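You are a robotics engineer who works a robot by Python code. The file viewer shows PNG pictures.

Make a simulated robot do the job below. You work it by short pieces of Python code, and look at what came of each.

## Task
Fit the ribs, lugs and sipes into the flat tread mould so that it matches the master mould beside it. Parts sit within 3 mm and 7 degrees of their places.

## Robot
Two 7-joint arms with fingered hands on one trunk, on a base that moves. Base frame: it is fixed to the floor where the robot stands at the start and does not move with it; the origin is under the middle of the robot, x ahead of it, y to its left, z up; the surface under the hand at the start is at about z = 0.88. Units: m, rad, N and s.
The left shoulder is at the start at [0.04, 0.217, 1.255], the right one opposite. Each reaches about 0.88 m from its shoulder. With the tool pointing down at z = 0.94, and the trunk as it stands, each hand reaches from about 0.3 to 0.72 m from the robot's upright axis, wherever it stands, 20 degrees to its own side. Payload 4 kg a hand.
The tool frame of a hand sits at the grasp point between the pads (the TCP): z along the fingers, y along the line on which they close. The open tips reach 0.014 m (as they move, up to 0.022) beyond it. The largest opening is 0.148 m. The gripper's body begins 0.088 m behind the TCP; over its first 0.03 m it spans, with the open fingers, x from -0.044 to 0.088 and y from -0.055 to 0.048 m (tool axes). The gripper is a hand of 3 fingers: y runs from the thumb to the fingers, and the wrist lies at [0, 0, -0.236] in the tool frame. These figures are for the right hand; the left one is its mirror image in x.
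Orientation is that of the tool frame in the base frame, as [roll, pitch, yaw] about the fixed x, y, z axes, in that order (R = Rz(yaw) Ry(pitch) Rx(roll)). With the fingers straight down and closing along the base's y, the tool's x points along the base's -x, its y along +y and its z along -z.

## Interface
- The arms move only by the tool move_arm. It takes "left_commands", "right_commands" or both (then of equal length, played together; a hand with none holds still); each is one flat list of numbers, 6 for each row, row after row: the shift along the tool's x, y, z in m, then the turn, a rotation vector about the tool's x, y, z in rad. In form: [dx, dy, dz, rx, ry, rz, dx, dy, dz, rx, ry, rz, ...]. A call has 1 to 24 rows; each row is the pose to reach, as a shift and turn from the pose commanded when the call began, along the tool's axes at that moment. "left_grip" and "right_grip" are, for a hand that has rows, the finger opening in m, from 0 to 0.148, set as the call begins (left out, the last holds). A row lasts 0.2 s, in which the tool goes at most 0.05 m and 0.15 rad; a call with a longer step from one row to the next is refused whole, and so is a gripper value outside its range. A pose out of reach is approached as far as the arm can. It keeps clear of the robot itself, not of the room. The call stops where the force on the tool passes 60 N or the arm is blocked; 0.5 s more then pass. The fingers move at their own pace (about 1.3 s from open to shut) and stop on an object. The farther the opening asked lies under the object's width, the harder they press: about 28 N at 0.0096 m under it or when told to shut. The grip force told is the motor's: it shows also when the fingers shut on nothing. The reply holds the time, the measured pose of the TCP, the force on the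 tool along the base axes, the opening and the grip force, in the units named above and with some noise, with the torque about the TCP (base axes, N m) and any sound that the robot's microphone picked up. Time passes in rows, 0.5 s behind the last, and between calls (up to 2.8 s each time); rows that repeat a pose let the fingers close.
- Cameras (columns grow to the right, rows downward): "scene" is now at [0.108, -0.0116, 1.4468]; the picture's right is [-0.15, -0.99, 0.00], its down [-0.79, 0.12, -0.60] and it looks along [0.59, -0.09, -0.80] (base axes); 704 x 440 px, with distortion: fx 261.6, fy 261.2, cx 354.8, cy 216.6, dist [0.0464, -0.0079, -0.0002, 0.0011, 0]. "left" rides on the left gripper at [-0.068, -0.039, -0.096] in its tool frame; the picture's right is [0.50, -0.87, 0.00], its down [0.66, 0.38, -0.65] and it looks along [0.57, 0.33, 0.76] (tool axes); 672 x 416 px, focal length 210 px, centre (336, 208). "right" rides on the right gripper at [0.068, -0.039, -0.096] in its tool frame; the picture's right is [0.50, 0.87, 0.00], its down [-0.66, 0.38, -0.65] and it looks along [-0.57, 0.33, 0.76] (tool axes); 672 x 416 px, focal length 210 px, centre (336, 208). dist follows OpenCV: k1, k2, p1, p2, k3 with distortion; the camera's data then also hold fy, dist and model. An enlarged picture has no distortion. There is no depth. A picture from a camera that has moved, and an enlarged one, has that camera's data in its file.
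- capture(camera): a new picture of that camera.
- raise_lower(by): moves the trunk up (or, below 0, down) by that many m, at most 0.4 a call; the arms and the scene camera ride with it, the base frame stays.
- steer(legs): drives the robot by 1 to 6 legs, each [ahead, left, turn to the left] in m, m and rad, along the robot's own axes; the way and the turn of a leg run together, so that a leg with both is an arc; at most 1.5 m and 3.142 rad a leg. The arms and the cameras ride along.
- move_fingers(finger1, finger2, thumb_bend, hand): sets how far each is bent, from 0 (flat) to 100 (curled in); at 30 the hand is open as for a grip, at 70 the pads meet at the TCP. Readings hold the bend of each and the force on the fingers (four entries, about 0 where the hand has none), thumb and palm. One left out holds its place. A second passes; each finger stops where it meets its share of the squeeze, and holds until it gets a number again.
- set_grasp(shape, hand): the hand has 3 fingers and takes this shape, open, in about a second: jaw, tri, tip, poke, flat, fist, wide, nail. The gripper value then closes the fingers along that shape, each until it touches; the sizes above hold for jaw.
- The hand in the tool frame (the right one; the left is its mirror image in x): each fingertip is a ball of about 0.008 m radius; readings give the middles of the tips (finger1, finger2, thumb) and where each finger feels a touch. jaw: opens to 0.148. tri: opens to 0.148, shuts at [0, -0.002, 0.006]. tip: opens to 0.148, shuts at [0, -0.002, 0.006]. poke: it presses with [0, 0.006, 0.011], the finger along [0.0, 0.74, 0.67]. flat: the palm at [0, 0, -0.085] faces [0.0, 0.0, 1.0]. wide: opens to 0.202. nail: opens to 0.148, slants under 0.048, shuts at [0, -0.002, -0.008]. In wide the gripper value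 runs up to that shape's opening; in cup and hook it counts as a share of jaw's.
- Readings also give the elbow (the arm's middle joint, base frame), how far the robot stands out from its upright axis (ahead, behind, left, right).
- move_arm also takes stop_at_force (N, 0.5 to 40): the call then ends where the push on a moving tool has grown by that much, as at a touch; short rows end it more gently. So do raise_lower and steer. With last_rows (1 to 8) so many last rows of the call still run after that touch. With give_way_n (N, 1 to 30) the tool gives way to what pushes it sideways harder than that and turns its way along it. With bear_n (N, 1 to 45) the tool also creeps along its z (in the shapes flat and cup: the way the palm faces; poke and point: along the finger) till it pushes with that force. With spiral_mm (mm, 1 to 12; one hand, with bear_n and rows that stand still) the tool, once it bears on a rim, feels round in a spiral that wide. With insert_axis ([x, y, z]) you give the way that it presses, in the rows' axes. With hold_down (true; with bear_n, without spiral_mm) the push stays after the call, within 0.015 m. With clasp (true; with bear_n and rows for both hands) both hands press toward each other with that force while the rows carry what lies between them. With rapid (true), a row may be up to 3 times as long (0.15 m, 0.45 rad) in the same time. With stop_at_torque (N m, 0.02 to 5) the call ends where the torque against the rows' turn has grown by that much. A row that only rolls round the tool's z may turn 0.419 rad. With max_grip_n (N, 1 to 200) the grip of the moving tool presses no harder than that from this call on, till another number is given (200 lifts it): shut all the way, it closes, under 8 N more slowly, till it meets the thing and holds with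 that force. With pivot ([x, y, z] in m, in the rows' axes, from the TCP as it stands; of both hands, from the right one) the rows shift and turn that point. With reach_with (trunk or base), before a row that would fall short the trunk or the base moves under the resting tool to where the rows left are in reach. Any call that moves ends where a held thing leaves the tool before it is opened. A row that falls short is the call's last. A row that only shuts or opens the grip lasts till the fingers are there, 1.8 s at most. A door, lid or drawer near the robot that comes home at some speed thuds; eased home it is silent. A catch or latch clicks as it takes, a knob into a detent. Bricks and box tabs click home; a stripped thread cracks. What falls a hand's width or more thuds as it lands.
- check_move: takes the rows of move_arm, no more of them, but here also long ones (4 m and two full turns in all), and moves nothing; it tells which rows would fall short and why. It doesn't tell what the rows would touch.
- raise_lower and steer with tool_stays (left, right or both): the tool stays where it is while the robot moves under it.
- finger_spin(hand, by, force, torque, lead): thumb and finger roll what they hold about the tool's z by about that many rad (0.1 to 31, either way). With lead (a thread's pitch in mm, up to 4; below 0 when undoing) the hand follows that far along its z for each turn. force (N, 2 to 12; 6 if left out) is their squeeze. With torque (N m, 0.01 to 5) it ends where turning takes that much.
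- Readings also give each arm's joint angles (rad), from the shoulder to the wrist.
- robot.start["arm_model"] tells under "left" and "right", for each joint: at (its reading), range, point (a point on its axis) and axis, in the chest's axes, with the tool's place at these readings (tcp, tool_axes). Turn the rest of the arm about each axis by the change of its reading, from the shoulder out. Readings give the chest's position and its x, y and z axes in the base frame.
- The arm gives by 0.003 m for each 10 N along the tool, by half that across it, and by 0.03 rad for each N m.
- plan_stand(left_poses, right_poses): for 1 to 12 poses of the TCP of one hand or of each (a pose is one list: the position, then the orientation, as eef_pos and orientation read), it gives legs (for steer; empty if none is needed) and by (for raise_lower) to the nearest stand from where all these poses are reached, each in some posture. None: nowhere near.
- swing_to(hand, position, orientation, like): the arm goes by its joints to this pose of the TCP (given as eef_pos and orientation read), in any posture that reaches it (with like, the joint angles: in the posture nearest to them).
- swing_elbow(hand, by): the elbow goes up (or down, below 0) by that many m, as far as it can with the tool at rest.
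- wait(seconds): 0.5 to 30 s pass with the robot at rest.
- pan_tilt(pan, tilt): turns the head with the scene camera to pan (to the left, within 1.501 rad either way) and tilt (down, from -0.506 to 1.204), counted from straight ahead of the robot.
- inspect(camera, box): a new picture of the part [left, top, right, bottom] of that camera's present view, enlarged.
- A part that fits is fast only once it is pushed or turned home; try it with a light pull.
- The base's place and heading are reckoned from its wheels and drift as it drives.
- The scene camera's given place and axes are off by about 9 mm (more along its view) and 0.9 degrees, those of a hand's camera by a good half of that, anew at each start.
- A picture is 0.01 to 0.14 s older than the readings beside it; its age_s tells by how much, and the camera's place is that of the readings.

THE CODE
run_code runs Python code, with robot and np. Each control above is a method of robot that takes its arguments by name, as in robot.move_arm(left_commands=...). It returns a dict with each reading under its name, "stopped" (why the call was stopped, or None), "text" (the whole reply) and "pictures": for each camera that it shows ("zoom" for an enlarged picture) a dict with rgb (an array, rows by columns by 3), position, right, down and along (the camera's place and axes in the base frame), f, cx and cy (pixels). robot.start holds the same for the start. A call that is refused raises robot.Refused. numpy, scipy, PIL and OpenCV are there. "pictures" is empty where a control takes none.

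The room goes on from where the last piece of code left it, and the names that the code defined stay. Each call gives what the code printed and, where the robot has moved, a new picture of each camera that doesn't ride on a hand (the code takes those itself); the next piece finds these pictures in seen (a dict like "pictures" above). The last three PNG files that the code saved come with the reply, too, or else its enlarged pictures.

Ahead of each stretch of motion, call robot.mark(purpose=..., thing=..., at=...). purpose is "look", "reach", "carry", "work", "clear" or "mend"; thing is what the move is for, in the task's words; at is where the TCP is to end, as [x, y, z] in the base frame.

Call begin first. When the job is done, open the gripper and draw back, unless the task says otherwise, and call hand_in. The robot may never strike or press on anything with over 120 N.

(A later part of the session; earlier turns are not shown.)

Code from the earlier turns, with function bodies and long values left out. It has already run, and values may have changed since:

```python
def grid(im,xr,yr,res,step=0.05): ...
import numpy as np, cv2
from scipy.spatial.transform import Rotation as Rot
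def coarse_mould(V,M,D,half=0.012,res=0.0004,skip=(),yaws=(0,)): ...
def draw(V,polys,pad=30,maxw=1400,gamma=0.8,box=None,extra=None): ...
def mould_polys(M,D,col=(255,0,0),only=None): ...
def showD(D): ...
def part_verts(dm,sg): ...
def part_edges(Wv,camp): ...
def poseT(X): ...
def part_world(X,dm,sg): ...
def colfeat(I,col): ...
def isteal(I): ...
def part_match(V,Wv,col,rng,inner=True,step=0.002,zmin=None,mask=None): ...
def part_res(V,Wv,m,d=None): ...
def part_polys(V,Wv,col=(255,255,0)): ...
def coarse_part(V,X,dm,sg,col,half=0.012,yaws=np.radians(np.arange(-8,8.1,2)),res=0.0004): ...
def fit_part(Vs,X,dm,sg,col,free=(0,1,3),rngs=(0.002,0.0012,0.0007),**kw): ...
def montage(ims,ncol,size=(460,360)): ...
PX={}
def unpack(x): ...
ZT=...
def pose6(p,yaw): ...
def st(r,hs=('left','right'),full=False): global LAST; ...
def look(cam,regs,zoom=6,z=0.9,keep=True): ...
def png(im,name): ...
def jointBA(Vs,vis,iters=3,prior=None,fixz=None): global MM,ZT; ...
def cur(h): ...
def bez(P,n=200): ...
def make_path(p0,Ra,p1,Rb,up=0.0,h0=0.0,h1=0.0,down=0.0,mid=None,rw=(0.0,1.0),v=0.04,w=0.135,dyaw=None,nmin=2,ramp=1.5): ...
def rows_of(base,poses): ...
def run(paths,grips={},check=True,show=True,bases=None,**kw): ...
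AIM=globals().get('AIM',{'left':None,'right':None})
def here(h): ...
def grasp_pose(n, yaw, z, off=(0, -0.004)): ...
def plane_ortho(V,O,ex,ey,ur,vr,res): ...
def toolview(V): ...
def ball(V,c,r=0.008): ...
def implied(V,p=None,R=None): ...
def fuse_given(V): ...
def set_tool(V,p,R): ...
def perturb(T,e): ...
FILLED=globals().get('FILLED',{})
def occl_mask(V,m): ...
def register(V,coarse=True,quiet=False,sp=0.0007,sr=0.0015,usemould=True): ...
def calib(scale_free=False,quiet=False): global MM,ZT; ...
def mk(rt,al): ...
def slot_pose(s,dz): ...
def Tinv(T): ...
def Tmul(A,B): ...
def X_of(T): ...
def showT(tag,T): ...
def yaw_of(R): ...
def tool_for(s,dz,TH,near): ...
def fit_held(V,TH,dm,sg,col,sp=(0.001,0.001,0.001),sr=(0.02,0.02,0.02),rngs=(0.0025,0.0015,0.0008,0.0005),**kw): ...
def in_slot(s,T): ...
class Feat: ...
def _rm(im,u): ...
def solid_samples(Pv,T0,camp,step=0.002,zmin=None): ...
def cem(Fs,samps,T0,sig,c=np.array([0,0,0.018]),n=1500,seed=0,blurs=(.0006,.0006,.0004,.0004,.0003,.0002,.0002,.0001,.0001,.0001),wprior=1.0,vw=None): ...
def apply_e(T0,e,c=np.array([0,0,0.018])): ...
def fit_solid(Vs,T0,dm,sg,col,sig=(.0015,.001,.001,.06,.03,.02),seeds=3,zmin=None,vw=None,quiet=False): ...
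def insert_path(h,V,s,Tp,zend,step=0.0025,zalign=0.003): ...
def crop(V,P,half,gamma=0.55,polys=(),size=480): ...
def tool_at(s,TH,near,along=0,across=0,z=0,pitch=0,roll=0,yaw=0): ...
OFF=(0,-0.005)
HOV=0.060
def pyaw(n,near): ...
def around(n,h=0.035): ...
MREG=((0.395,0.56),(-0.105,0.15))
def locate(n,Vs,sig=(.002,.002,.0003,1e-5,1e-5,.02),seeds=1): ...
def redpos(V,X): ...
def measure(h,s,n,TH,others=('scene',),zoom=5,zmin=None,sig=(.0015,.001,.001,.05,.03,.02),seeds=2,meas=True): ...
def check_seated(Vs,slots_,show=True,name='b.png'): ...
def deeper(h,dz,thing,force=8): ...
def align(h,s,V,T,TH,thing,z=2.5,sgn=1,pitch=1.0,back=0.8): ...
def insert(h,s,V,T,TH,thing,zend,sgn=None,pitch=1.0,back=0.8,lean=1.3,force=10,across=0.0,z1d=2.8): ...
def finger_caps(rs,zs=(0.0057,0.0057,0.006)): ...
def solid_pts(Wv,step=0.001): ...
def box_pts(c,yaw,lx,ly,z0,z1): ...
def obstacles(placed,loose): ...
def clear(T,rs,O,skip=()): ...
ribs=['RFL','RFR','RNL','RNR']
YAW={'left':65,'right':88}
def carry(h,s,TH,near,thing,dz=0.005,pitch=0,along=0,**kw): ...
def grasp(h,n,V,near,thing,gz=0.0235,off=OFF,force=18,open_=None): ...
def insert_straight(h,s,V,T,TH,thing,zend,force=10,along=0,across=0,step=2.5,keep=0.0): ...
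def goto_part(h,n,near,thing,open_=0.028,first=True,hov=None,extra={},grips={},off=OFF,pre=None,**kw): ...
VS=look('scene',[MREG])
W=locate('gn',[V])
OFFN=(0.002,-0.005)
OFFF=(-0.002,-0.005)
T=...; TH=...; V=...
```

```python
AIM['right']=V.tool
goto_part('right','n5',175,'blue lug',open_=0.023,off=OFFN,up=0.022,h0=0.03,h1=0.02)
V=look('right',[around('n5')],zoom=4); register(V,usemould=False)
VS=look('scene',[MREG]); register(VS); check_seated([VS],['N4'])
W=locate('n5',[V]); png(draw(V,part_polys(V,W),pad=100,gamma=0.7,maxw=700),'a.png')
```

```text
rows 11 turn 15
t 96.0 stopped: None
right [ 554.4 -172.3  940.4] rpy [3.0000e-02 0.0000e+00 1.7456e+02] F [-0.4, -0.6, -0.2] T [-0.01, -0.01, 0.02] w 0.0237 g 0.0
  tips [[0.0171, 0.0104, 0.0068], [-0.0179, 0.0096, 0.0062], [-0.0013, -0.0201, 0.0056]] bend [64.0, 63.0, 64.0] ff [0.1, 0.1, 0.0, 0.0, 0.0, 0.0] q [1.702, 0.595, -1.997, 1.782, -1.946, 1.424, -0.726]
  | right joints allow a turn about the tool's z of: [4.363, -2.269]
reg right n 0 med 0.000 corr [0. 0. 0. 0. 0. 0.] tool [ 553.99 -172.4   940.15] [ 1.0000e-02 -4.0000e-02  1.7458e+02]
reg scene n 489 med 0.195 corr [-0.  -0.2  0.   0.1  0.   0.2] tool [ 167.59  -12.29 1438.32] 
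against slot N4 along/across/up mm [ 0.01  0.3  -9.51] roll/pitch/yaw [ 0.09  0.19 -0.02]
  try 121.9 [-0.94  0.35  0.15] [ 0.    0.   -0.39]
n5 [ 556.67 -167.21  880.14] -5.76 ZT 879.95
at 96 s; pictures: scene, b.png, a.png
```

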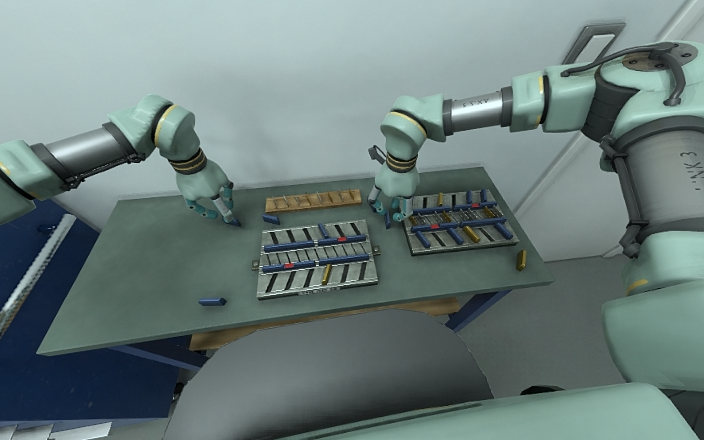

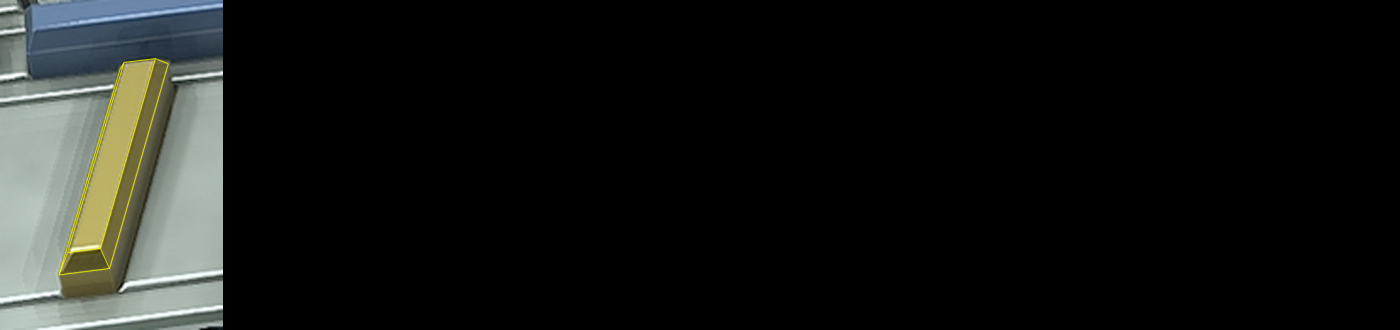

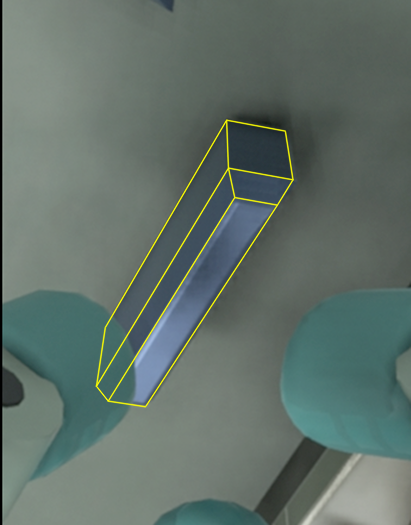

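```python
TH=grasp('right','n5',V,175,'blue lug',off=OFFN,force=16)
TH=(TH[0],Rot.from_rotvec([-np.radians(0.7),0,0]).as_matrix()@TH[1])
carry('right','N6',TH,159.5,'blue lug',up=0.04,h0=0.03,h1=0.025)
V,T,TH=measure('right','N6','n5',TH,others=('scene','left'),sig=(.0015,.001,.001,.05,.05,.03))
```

```text
t 97.3 stopped: None
right [ 552.9 -171.5  900.5] rpy [-3.0000e-02 -1.1000e-01  1.7416e+02] F [0.5, -0.8, 0.3] T [0.02, 0.01, -0.02] w 0.0237 g 0.0
  | right joints allow a turn about the tool's z of: [4.189, -2.269]
t 98.5 stopped: None
right [ 553.4 -170.9  901.2] rpy [-3.0000e-02 -1.1000e-01  1.7421e+02] F [0.1, 0.4, -0.5] T [-0.02, -0.01, 0.0] w 0.0103 g 16.1
  tips [[0.0059, 0.0064, 0.0031], [-0.006, 0.0067, 0.0042], [0.0001, -0.0138, 0.0064]] bend [71.0, 70.0, 67.0] ff [8.5, 9.1, 0.0, 0.0, 12.0, 0.0] q [1.625, 0.578, -2.007, 1.747, -1.988, 1.37, -0.691]
  | right joints allow a turn about the tool's z of: [4.189, -2.269]
  touch [[0.0042, 0.0035, 0.0039], [-0.0046, 0.003, 0.005], [0.0004, -0.0091, 0.0057]]
rows 10 turn -15
t 101.0 stopped: None
right [414.7 -82.2 926. ] rpy [-2.7800e+00  1.1000e-01  1.5955e+02] F [-0.3, -0.7, 0.0] T [0.04, 0.01, 0.03] w 0.0099 g 16.4
  tips [[0.0054, 0.0061, 0.0026], [-0.0062, 0.0064, 0.0038], [0.0001, -0.0138, 0.0064]] bend [71.0, 71.0, 67.0] ff [13.7, 13.8, 0.0, 0.0, 18.8, 0.0] q [1.614, 0.475, -1.93, 2.26, -2.227, 1.48, 0.176]
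  | right joints allow a turn about the tool's z of: [3.491, -3.665]
reg right n 243 med 0.130 corr [-0.5 -1.1  0.7  0.4  0.7 -0.4] tool [413.56 -83.35 927.2 ] [-2.8200e+00  1.3000e-01  1.5947e+02]
reg scene n 403 med 0.175 corr [-0.1 -0.3  0.1  0.1 -0.1  0.2] tool [ 167.32  -12.05 1435.99] 
reg left n 137 med 0.145 corr [-0.3  0.5  0.4 -0.9  1.   0.2] tool [608.86 234.96 939.11] [5.000e-02 7.000e-02 6.491e+01]
  try 250.0 [ 1.38 -0.55  1.59] [-0.39  0.26  0.9 ]
  try 250.0 [ 1.38 -0.55  1.59] [-0.4   0.26  0.9 ]
against slot N6 along/across/up mm [-0.07 -1.75  5.11] roll/pitch/yaw [-0.25  0.2   0.83]
TH [ 3.29 -4.11 20.86] rot [   0.55    4.8  -179.07]
at 101 s; pictures: scene, a.png
```

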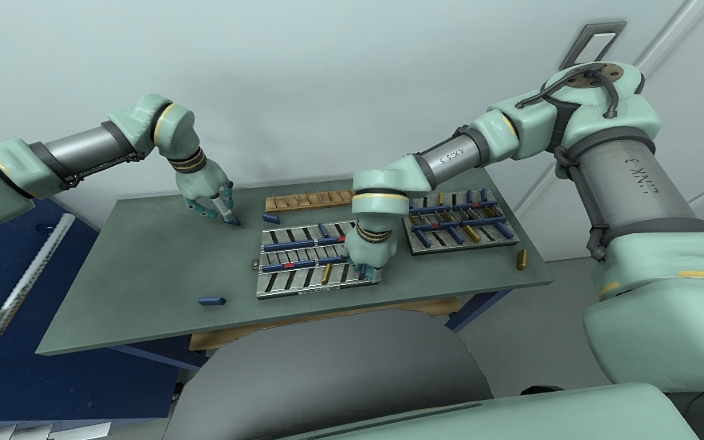

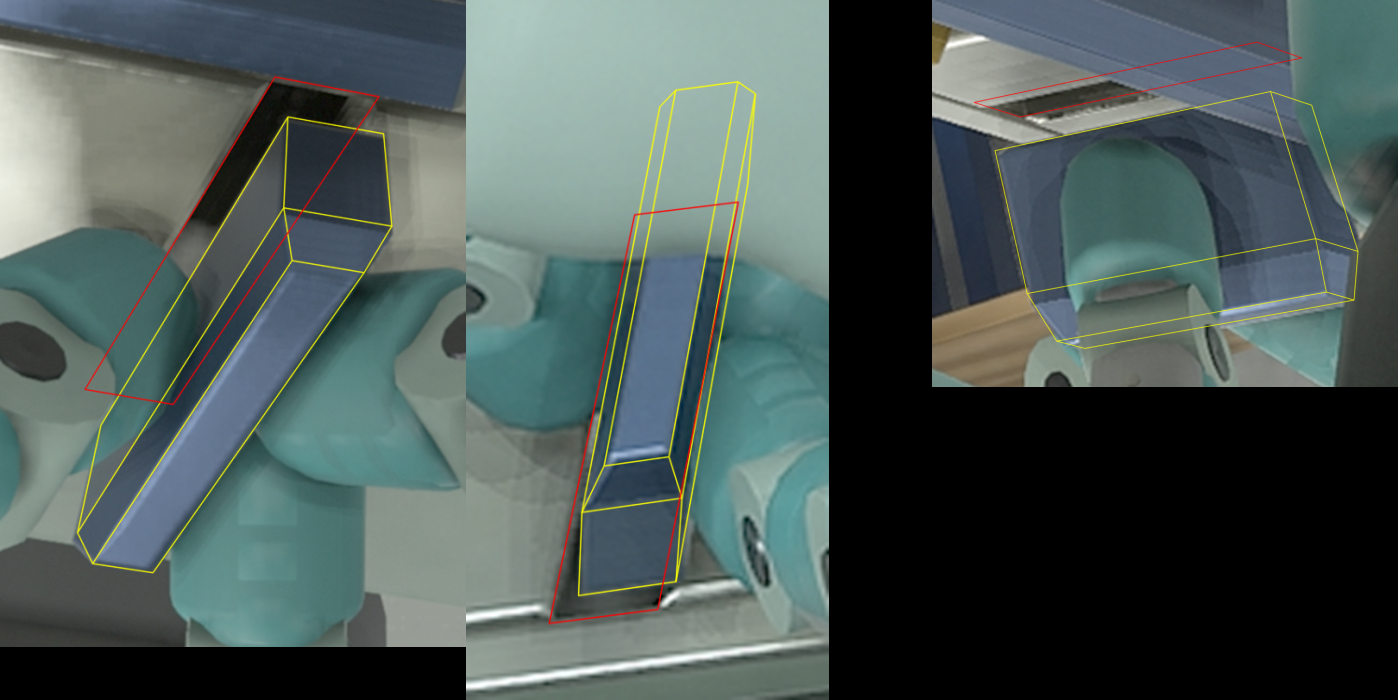

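```python
insert_straight('right','N6',V,T,TH,'blue lug',-6.2,keep=0.5)
FILLED['N6']='n5'
V,T,TH=measure('right','N6','n5',TH,others=('scene','left'),zmin=0.007,seeds=1,sig=(.001,.001,.001,.03,.06,.015),meas=False)
```

```text
against slot N6 along/across/up mm [-0.07 -1.75  5.11] roll/pitch/yaw [-0.25  0.2   0.83]
t 102.6 stopped: None
right [416.1 -81.1 916.1] rpy [ -2.73   0.   158.51] F [-0.9, -1.1, 0.9] T [-0.03, 0.02, 0.01] w 0.0101 g 16.0
  tips [[0.0058, 0.0054, 0.0036], [-0.0062, 0.0064, 0.0038], [0.0001, -0.0138, 0.0064]] bend [71.0, 71.0, 66.0] ff [15.1, 14.7, 0.0, 0.0, 20.9, 0.1] q [1.59, 0.466, -1.939, 2.239, -2.244, 1.473, 0.188]
  | right joints allow a turn about the tool's z of: [3.491, -3.665]
  touch [[0.0047, 0.0009, 0.0058], [-0.0047, 0.0022, 0.006], [-0.0003, -0.0097, 0.0058]]
reg right n 215 med 0.125 corr [-0.6  0.  -0.4  0.4  0.6  0.1] tool [414.94 -81.51 916.58] [-2.6900e+00 -9.0000e-02  1.5859e+02]
reg scene n 397 med 0.163 corr [-0.1 -0.1  0.1 -0.  -0.1  0.2] tool [ 166.49  -12.1  1436.11] 
reg left n 138 med 0.139 corr [-0.2  0.5  0.4 -1.1  1.1  0.3] tool [608.54 234.98 939.37] [4.000e-02 4.000e-02 6.492e+01]
  try 170.6 [-0.25  0.11  0.05] [0.92 0.63 0.  ]
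against slot N6 along/across/up mm [ 0.11  0.72 -5.5 ] roll/pitch/yaw [ 0.47  0.86 -0.09]
TH [ 2.83 -4.48 20.85] rot [   1.23    3.48 -179.14]
at 103 s; pictures: scene, a.png
```

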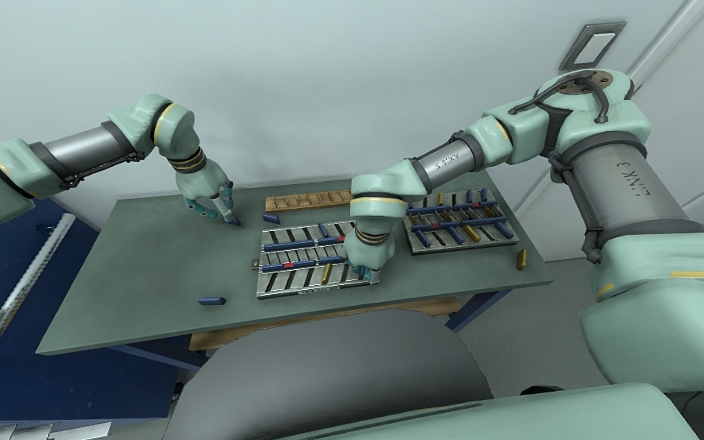

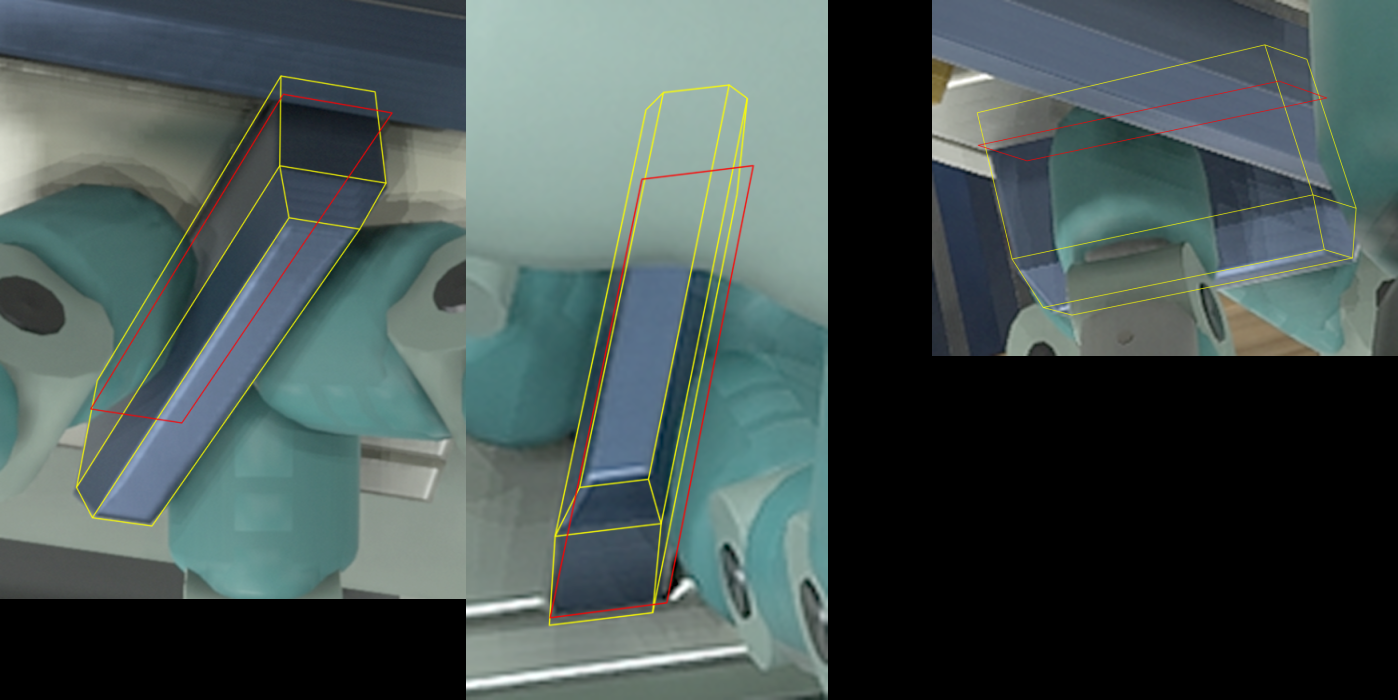

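```python
AIM['right']=V.tool
goto_part('right','gf',146,'gold lug',open_=0.024,off=OFFF,up=0.022,h0=0.03,h1=0.025)
V=look('right',[around('gf')],zoom=4); register(V,usemould=False)
VS=look('scene',[MREG]); register(VS); check_seated([VS],['N6'])
W=locate('gf',[V]); png(draw(V,part_polys(V,W,(255,0,0)),pad=100,gamma=0.7,maxw=700),'a.png')
```

```text
rows 15 turn -12
t 107.7 stopped: None
right [ 397.2 -450.9  937.1] rpy [ -0.72   0.17 146.37] F [0.1, -0.2, 0.0] T [0.01, 0.01, 0.04] w 0.0251 g 0.0
  tips [[0.0175, 0.0098, 0.0062], [-0.0177, 0.0097, 0.0064], [0.0003, -0.0193, 0.0059]] bend [64.0, 63.0, 63.0] ff [0.1, 0.0, 0.0, 0.1, 0.0, 0.0] q [1.848, 1.497, -2.124, 2.091, -2.152, 1.559, -0.84]
  | right joints allow a turn about the tool's z of: [3.84, -2.094]
reg right n 0 med 0.000 corr [0. 0. 0. 0. 0. 0.] tool [ 397.33 -451.03  938.37] [-6.500e-01  8.000e-02  1.464e+02]
reg scene n 451 med 0.177 corr [-0.  -0.2  0.2  0.1  0.1  0.4] tool [ 165.95  -14.02 1441.  ] 
against slot N6 along/across/up mm [ 0.1   0.91 -8.52] roll/pitch/yaw [ 2.48  0.05 -0.67]
  try 127.9 [-1.84  0.08 -0.19] [-0.    0.   -0.31]
gf [ 395.23 -446.3   879.74] -33.86 ZT 879.95
at 108 s; pictures: scene, b.png, a.png
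```

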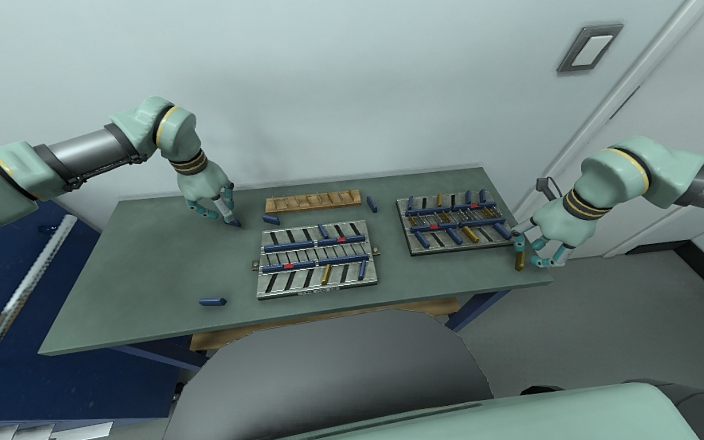

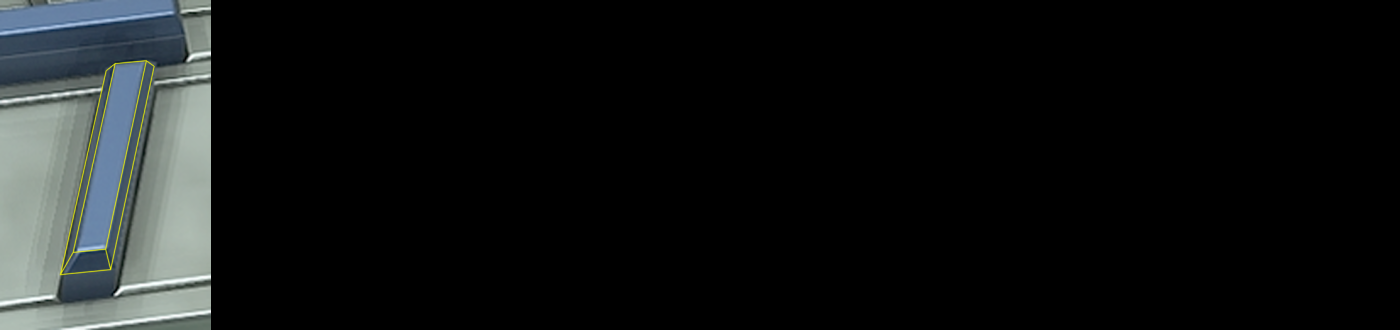

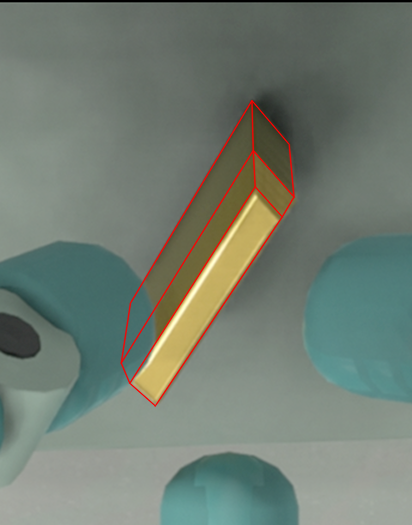

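```python
def grasp(h,n,V,near,thing,gz=0.0238,off=OFF,force=16,open_=None):
    p,R=V.tool; p=p.copy(); p[2]=0.5*(p[2]+V.given[0][2]); AIM[h]=(p,R)
    pg,Rg=grasp_pose(n,pyaw(n,near),ZT+gz,off)
    robot.mark(purpose='reach',thing=thing,at=list(pg))
    run({h:make_path(*here(h),pg,Rg,down=0.02,v=0.03)},{h:open_},show=False)
    r=run({h:[(pg,Rg)]},{h:0.0},max_grip_n=force); print('  touch',r.get(h+'_touch'))
    TH=Tmul(Tinv((pg,Rg)),poseT(np.r_[PX[n][:2],ZT,np.radians(pyaw(n,near))]))
    return TH[0]+np.array([0,0.0006,-0.001]),Rot.from_rotvec([-np.radians(2.5),0,0]).as_matrix()@TH[1]
TH=grasp('right','gf',V,146,'gold lug',off=OFFF)
carry('right','F3',TH,198.5,'gold lug',up=0.04,h0=0.035,h1=0.03,dz=0.0055)
V,T,TH=measure('right','F3','gf',TH,others=('scene','left'),sig=(.0015,.001,.001,.05,.05,.03))
```

```text
t 109.0 stopped: None
right [ 393.7 -452.5  902.8] rpy [  0.49   0.17 146.25] F [-0.9, -0.3, 1.0] T [-0.02, 0.0, -0.02] w 0.0251 g 0.0
  | right joints allow a turn about the tool's z of: [3.665, -2.269]
t 110.2 stopped: None
right [ 394.  -452.2  903.2] rpy [  0.49   0.29 146.25] F [-0.2, -0.2, -0.7] T [0.0, 0.0, -0.02] w 0.0108 g 9.8
  tips [[0.0101, 0.0055, 0.0049], [-0.0064, 0.0047, 0.0063], [0.0001, -0.0176, 0.0056]] bend [68.0, 69.0, 66.0] ff [0.1, 1.4, 0.0, 0.0, 1.3, 0.0] q [1.754, 1.47, -2.155, 2.072, -2.178, 1.436, -0.759]
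  | right joints allow a turn about the tool's z of: [3.665, -2.269]
  touch [None, [-0.0069, -0.0024, 0.0066], [0.0003, -0.0108, 0.0073]]
rows 19 turn 52
t 115.3 stopped: None
right [538.6  34.3 927.6] rpy [  -2.1    -0.17 -161.55] F [0.3, -0.1, -1.1] T [-0.01, -0.01, 0.03] w 0.011 g 15.9
  tips [[0.0059, 0.0045, 0.0045], [-0.0053, 0.0039, 0.0044], [0.0002, -0.0161, 0.0059]] bend [71.0, 71.0, 65.0] ff [0.0, 0.0, 0.0, 0.0, 14.1, 0.0] q [1.604, 0.122, -1.869, 1.552, -1.943, 1.477, -0.906]
  | right joints allow a turn about the tool's z of: [4.363, -2.094]
reg right n 237 med 0.132 corr [-0.3 -0.2  0.3 -1.2 -0.8  2.2] tool [537.58  35.   928.35] [  -2.05   -0.26 -161.45]
reg scene n 422 med 0.154 corr [ 0.  -0.1 -0.  -0.1  0.1  0.5] tool [ 167.94  -10.79 1434.27] 
reg left n 128 med 0.139 corr [ 0.3  0.   0.2 -0.4  0.6  0.7] tool [608.59 235.41 938.99] [-0.00e+00  4.00e-02  6.49e+01]
  try 246.9 [-1.6  -0.98  0.59] [ 0.72 -0.14  0.34]
  try 246.7 [-1.59 -0.98  0.57] [ 0.76 -0.17  0.32]
against slot F3 along/across/up mm [-0.2   0.75  4.82] roll/pitch/yaw [-1.11  0.29  0.44]
TH [-0.42 -5.19 22.26] rot [ 3.16 -0.04  0.35]
at 115 s; pictures: scene, a.png
```

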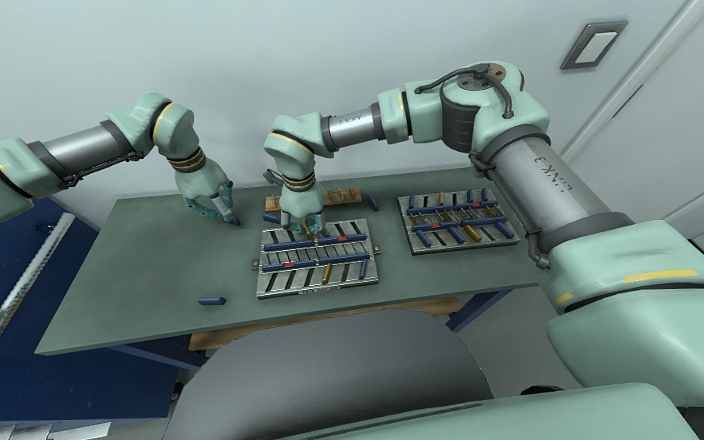

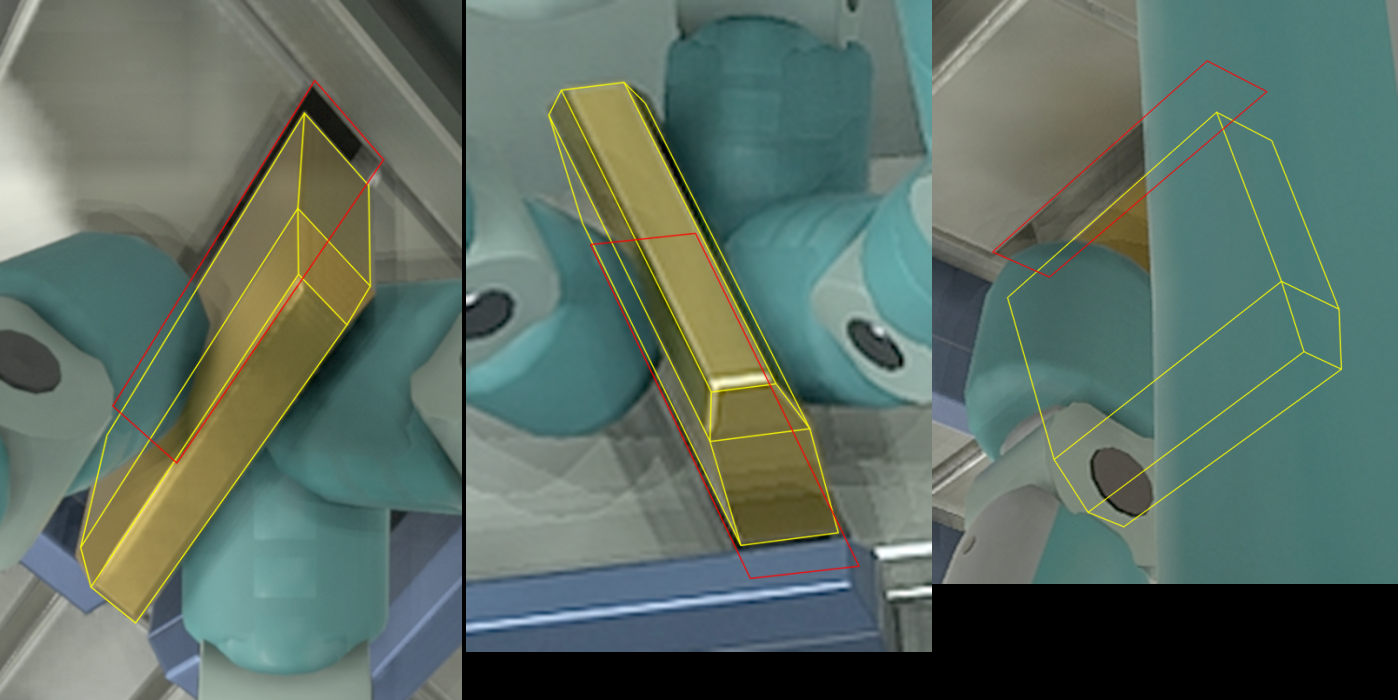

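```python
insert_straight('right','F3',V,T,TH,'gold lug',-6.8,keep=0.5)
FILLED['F3']='gf'
V,T,TH=measure('right','F3','gf',TH,others=('scene',),zmin=0.007,seeds=1,sig=(.001,.001,.001,.03,.06,.015),meas=False)
print(clear(V.tool,(.0195,)*3,obstacles(ribs+['F4'],[]),skip=('mould',)))
```

```text
against slot F3 along/across/up mm [-0.2   0.75  4.82] roll/pitch/yaw [-1.11  0.29  0.44]
t 116.8 stopped: None
right [537.6  32.8 917. ] rpy [-2.5500e+00 -6.0000e-02 -1.6189e+02] F [-0.7, 2.2, 0.8] T [0.07, 0.03, -0.01] w 0.0111 g 15.9
  tips [[0.0054, 0.0045, 0.0028], [-0.0053, 0.0039, 0.0044], [0.0002, -0.0161, 0.0059]] bend [71.0, 71.0, 65.0] ff [0.1, 0.1, 0.0, 0.0, 17.3, 0.0] q [1.58, 0.129, -1.874, 1.546, -1.955, 1.454, -0.895]
  | right joints allow a turn about the tool's z of: [4.363, -2.094]
  touch [None, None, [0.0003, -0.0117, 0.0062]]
reg right n 215 med 0.120 corr [ 0.  -0.1 -0.3 -1.3 -0.4  1.3] tool [538.12  33.6  916.73] [-2.4700e+00 -6.0000e-02 -1.6185e+02]
reg scene n 414 med 0.159 corr [ 0.  -0.1  0.  -0.2  0.1  0.5] tool [ 167.44  -10.19 1434.33] 
  try 164.9 [ 0.1  -0.24  0.21] [-0.41 -0.23 -0.28]
against slot F3 along/across/up mm [-0.07 -0.12 -6.42] roll/pitch/yaw [-0.03  0.07 -0.18]
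TH [-0.47 -5.67 21.95] rot [ 2.5  -0.01  0.13]
{'RFR': (1.4, 1), 'F4': (3.3, 1)}
at 117 s; pictures: scene, a.png
```

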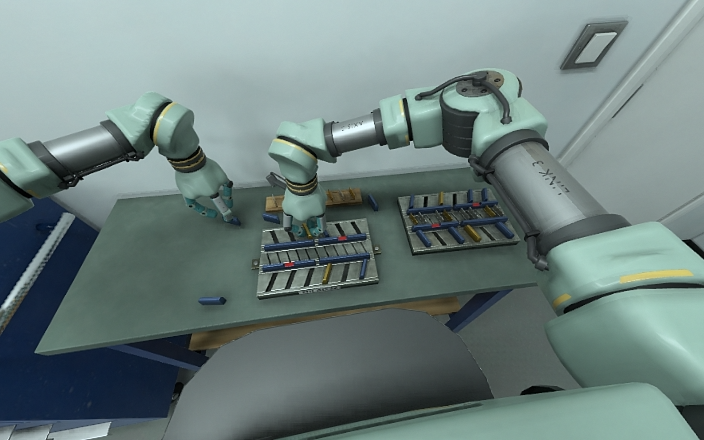

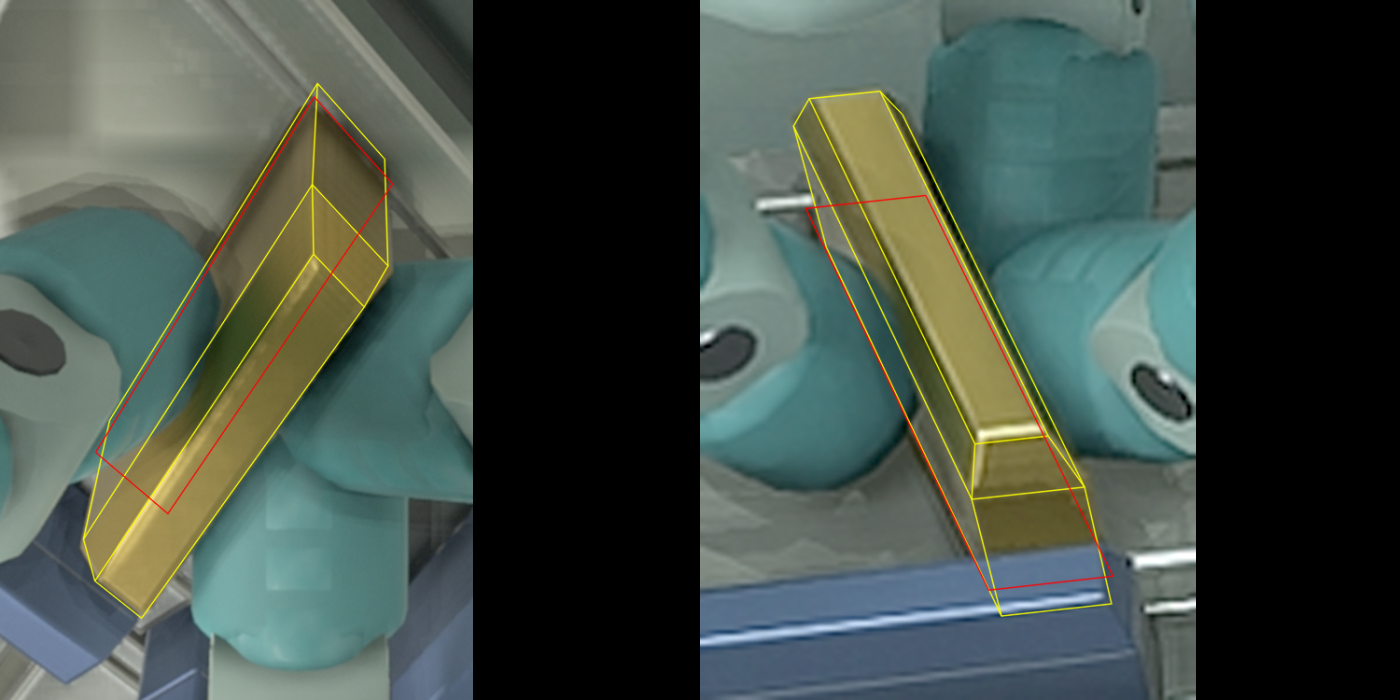

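```python
goto_part('right','f4',195,'blue lug',open_=0.023,off=OFFF,up=0.022,h0=0.03,h1=0.02)
V=look('right',[around('f4')],zoom=4); register(V,usemould=False)
VS=look('scene',[MREG]); register(VS); check_seated([VS],['F3'])
W=locate('f4',[V]); png(draw(V,part_polys(V,W),pad=100,gamma=0.7,maxw=700),'a.png')
```

```text
rows 10 turn -3
t 120.6 stopped: None
right [ 618.8 -144.5  937. ] rpy [-3.2000e-01  6.0000e-02 -1.6476e+02] F [-0.4, -0.8, 0.9] T [0.01, 0.0, -0.02] w 0.0239 g 0.0
  tips [[0.017, 0.0098, 0.0065], [-0.0164, 0.0102, 0.0064], [0.0001, -0.0183, 0.0058]] bend [64.0, 64.0, 63.0] ff [0.0, 0.0, 0.0, 0.0, 0.0, 0.0] q [1.658, 0.449, -1.946, 1.463, -1.874, 1.466, -1.278]
  | right joints allow a turn about the tool's z of: [4.712, -1.745]
reg right n 0 med 0.000 corr [0. 0. 0. 0. 0. 0.] tool [ 618.12 -144.2   937.96] [-3.600e-01  1.200e-01 -1.648e+02]
reg scene n 426 med 0.184 corr [-0.1 -0.2  0.2  0.   0.1  0.4] tool [ 167.8   -12.07 1434.5 ] 
against slot F3 along/across/up mm [ 0.15 -0.01 -9.46] roll/pitch/yaw [-0.53 -0.39  0.17]
  try 115.1 [-0.67  0.81  0.04] [-0. -0.  0.]
f4 [ 614.44 -138.55  880.  ] 15.28 ZT 879.95
at 121 s; pictures: scene, b.png, a.png
```

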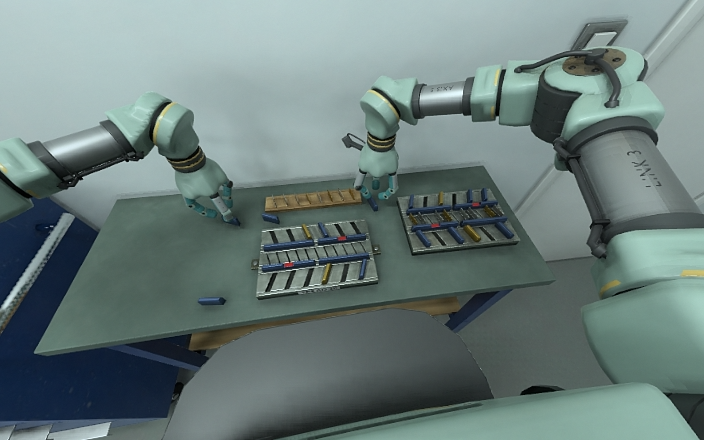

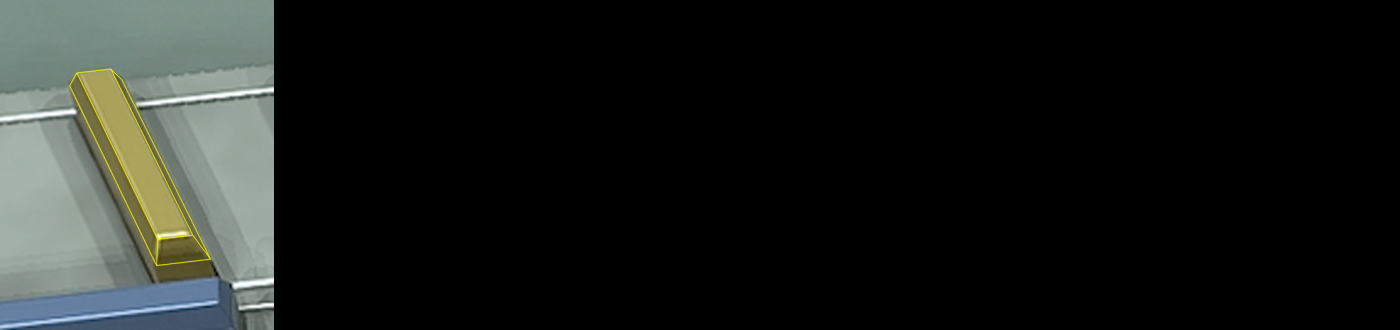

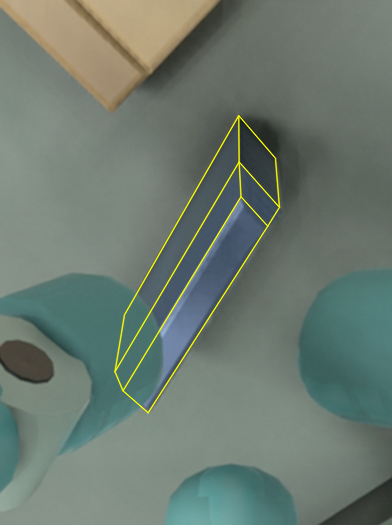

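```python
RREG=((0.62,0.68),(-0.11,0.15))
VRrack=look('right',[RREG],zoom=5); register(VRrack,usemould=False)
TH=grasp('right','f4',V,195,'blue lug',off=OFFF,open_=0.028)
carry('right','F6',TH,198.5,'blue lug',up=0.03,h0=0.025,h1=0.015,dz=0.0055,down=0.012)
V,T,TH=measure('right','F6','f4',TH,others=('scene',),sig=(.0015,.001,.001,.05,.05,.03))
```

```text
reg right n 0 med 0.000 corr [0. 0. 0. 0. 0. 0.] tool [ 618.12 -144.2   937.96] [-3.600e-01  1.200e-01 -1.648e+02]
t 121.9 stopped: None
right [ 616.5 -143.2  903.8] rpy [ 9.0000e-02 -1.1000e-01 -1.6476e+02] F [-1.1, -0.1, 0.1] T [0.03, -0.01, -0.01] w 0.0291 g 0.0
  | right joints allow a turn about the tool's z of: [4.712, -1.745]
t 123.3 stopped: None
right [ 616.6 -143.5  903.6] rpy [ 2.0000e-02 -1.1000e-01 -1.6476e+02] F [0.4, -0.1, -0.2] T [0.01, 0.0, 0.03] w 0.0115 g 16.5
  tips [[0.0066, 0.0048, 0.0047], [-0.0062, 0.0052, 0.0041], [-0.0001, -0.0159, 0.0059]] bend [70.0, 71.0, 65.0] ff [7.7, 6.9, 0.1, 0.1, 8.5, 0.1] q [1.597, 0.428, -1.958, 1.431, -1.899, 1.422, -1.257]
  | right joints allow a turn about the tool's z of: [4.712, -1.745]
  touch [[0.0039, 0.002, 0.0049], [-0.0039, 0.0018, 0.0045], [0.0001, -0.0103, 0.0047]]
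rows 7 turn 3
t 125.3 stopped: None
right [538.6 -85.  929.7] rpy [  -2.44   -0.17 -161.78] F [-0.2, 0.7, -0.7] T [-0.01, -0.04, -0.03] w 0.0113 g 15.5
  tips [[0.0061, 0.0043, 0.0047], [-0.0053, 0.0053, 0.0035], [0.0002, -0.0151, 0.0054]] bend [71.0, 71.0, 65.0] ff [15.5, 0.1, 0.1, 0.0, 16.0, 0.0] q [1.641, 0.428, -1.92, 1.765, -1.958, 1.433, -0.981]
  | right joints allow a turn about the tool's z of: [4.538, -2.094]
reg right n 164 med 0.114 corr [ 0.3 -0.3 -0.4 -0.9 -0.   0.4] tool [538.36 -85.29 929.73] [  -2.36   -0.22 -161.79]
reg scene n 416 med 0.230 corr [-0.  -0.1 -0.1  0.1 -0.   0.1] tool [ 167.65  -11.89 1434.21] 
  try 218.2 [-0.2  -0.57  0.1 ] [-0.25  1.03  3.34]
  try 218.2 [-0.2  -0.57  0.09] [-0.24  1.04  3.35]
against slot F6 along/across/up mm [ 1.27 -0.44  5.8 ] roll/pitch/yaw [ 0.07 -0.55  2.97]
TH [-1.64 -5.06 22.7 ] rot [2.3  0.7  3.23]
at 125 s; pictures: scene, a.png
```

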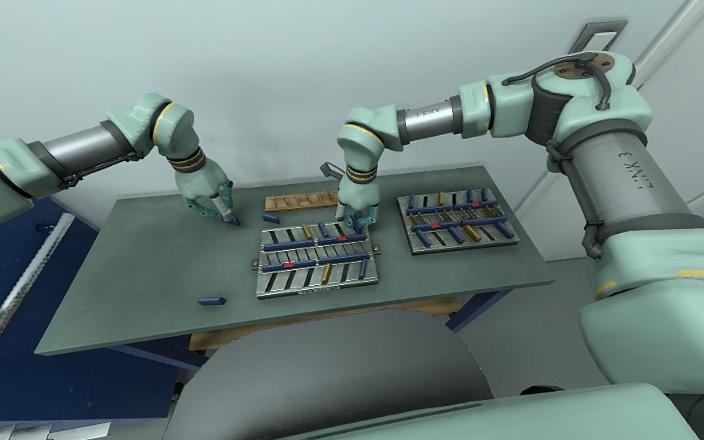

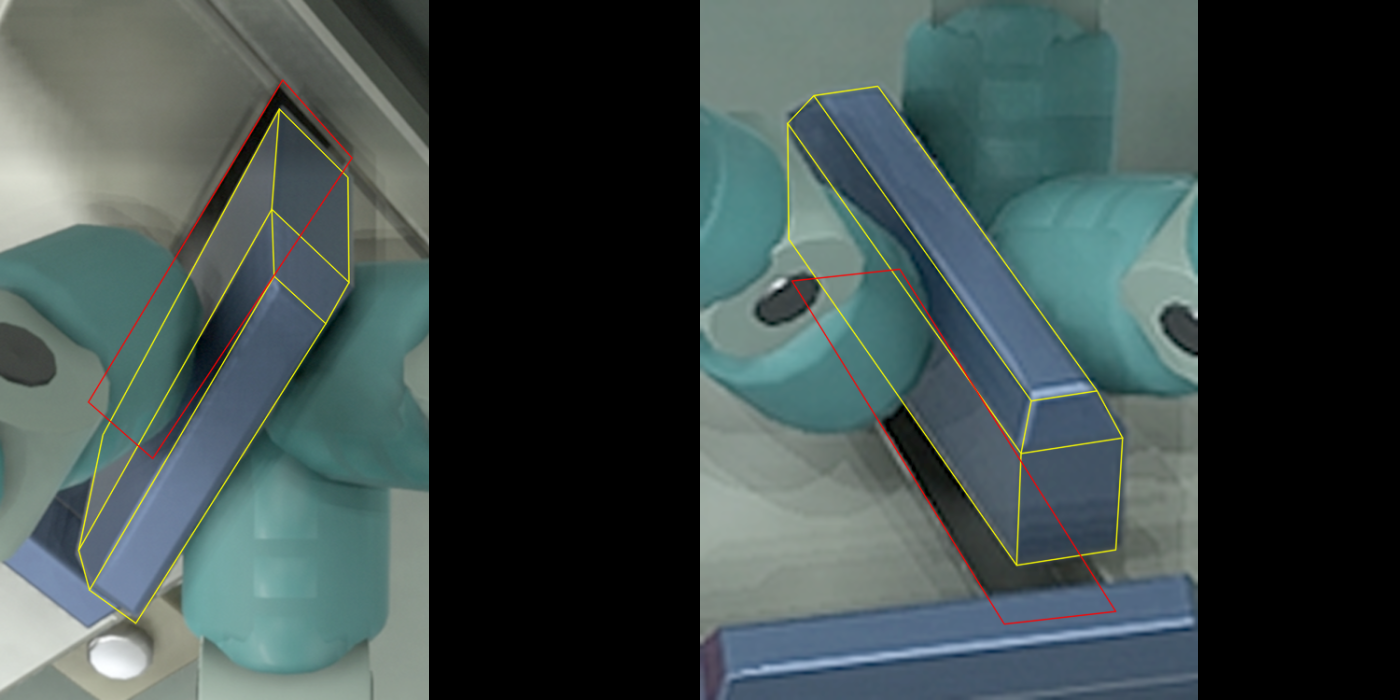

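```python
insert_straight('right','F6',V,T,TH,'blue lug',-7.2,keep=0.5)
FILLED['F6']='f4'
V,T,TH=measure('right','F6','f4',TH,others=('scene',),zmin=0.007,seeds=1,sig=(.001,.001,.001,.03,.06,.025),meas=False)
print(clear(V.tool,(.0195,)*3,obstacles(ribs+['F4'],[]),skip=('mould',)))
VSr=look('scene',[RREG,MREG]); register(VSr)
xr=(0.615,0.695); yr=(-0.115,0.155)
png(np.vstack([grid(U.ortho(xr,yr,0.9085,0.00018),xr,yr,0.00018,0.02) for U in (VSr,VRrack)]),'b.png')
```

```text
against slot F6 along/across/up mm [ 1.27 -0.44  5.8 ] roll/pitch/yaw [ 0.07 -0.55  2.97]
t 126.9 stopped: None
right [536.7 -84.1 916.1] rpy [  -2.33   -0.46 -164.36] F [-2.3, -1.9, 2.2] T [-0.04, 0.01, -0.01] w 0.0113 g 15.9
  tips [[0.0069, 0.0037, 0.0054], [-0.0045, 0.0051, 0.003], [0.0002, -0.0151, 0.0054]] bend [70.0, 71.0, 65.0] ff [17.5, 15.4, 0.0, 0.1, 17.9, 0.0] q [1.613, 0.424, -1.923, 1.758, -1.977, 1.422, -0.927]
  | right joints allow a turn about the tool's z of: [4.538, -2.094]
  touch [[0.0041, 0.0003, 0.0062], [-0.0018, 0.0019, 0.0053], [-0.0003, -0.011, 0.0049]]
reg right n 137 med 0.091 corr [-0.1  0.5 -0.2  0.   0.2 -0.4] tool [536.93 -84.91 916.53] [  -2.3    -0.43 -164.39]
reg scene n 402 med 0.223 corr [-0.1 -0.2  0.   0.   0.   0.3] tool [ 167.55  -11.85 1434.34] 
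  try 139.5 [ 0.07 -0.21  0.63] [ 0.44 -1.05 -0.29]
against slot F6 along/across/up mm [-0.26  0.54 -6.79] roll/pitch/yaw [-0.31  0.85 -0.02]
TH [-2.13 -5.18 22.1 ] rot [ 2.64 -0.47  2.81]
{'RFR': (5.3, 1)}
reg scene n 398 med 0.207 corr [-0.1 -0.2  0.1 -0.   0.1  0.4] tool [ 167.58  -11.86 1434.39]
at 127 s; pictures: scene, a.png, b.png
```

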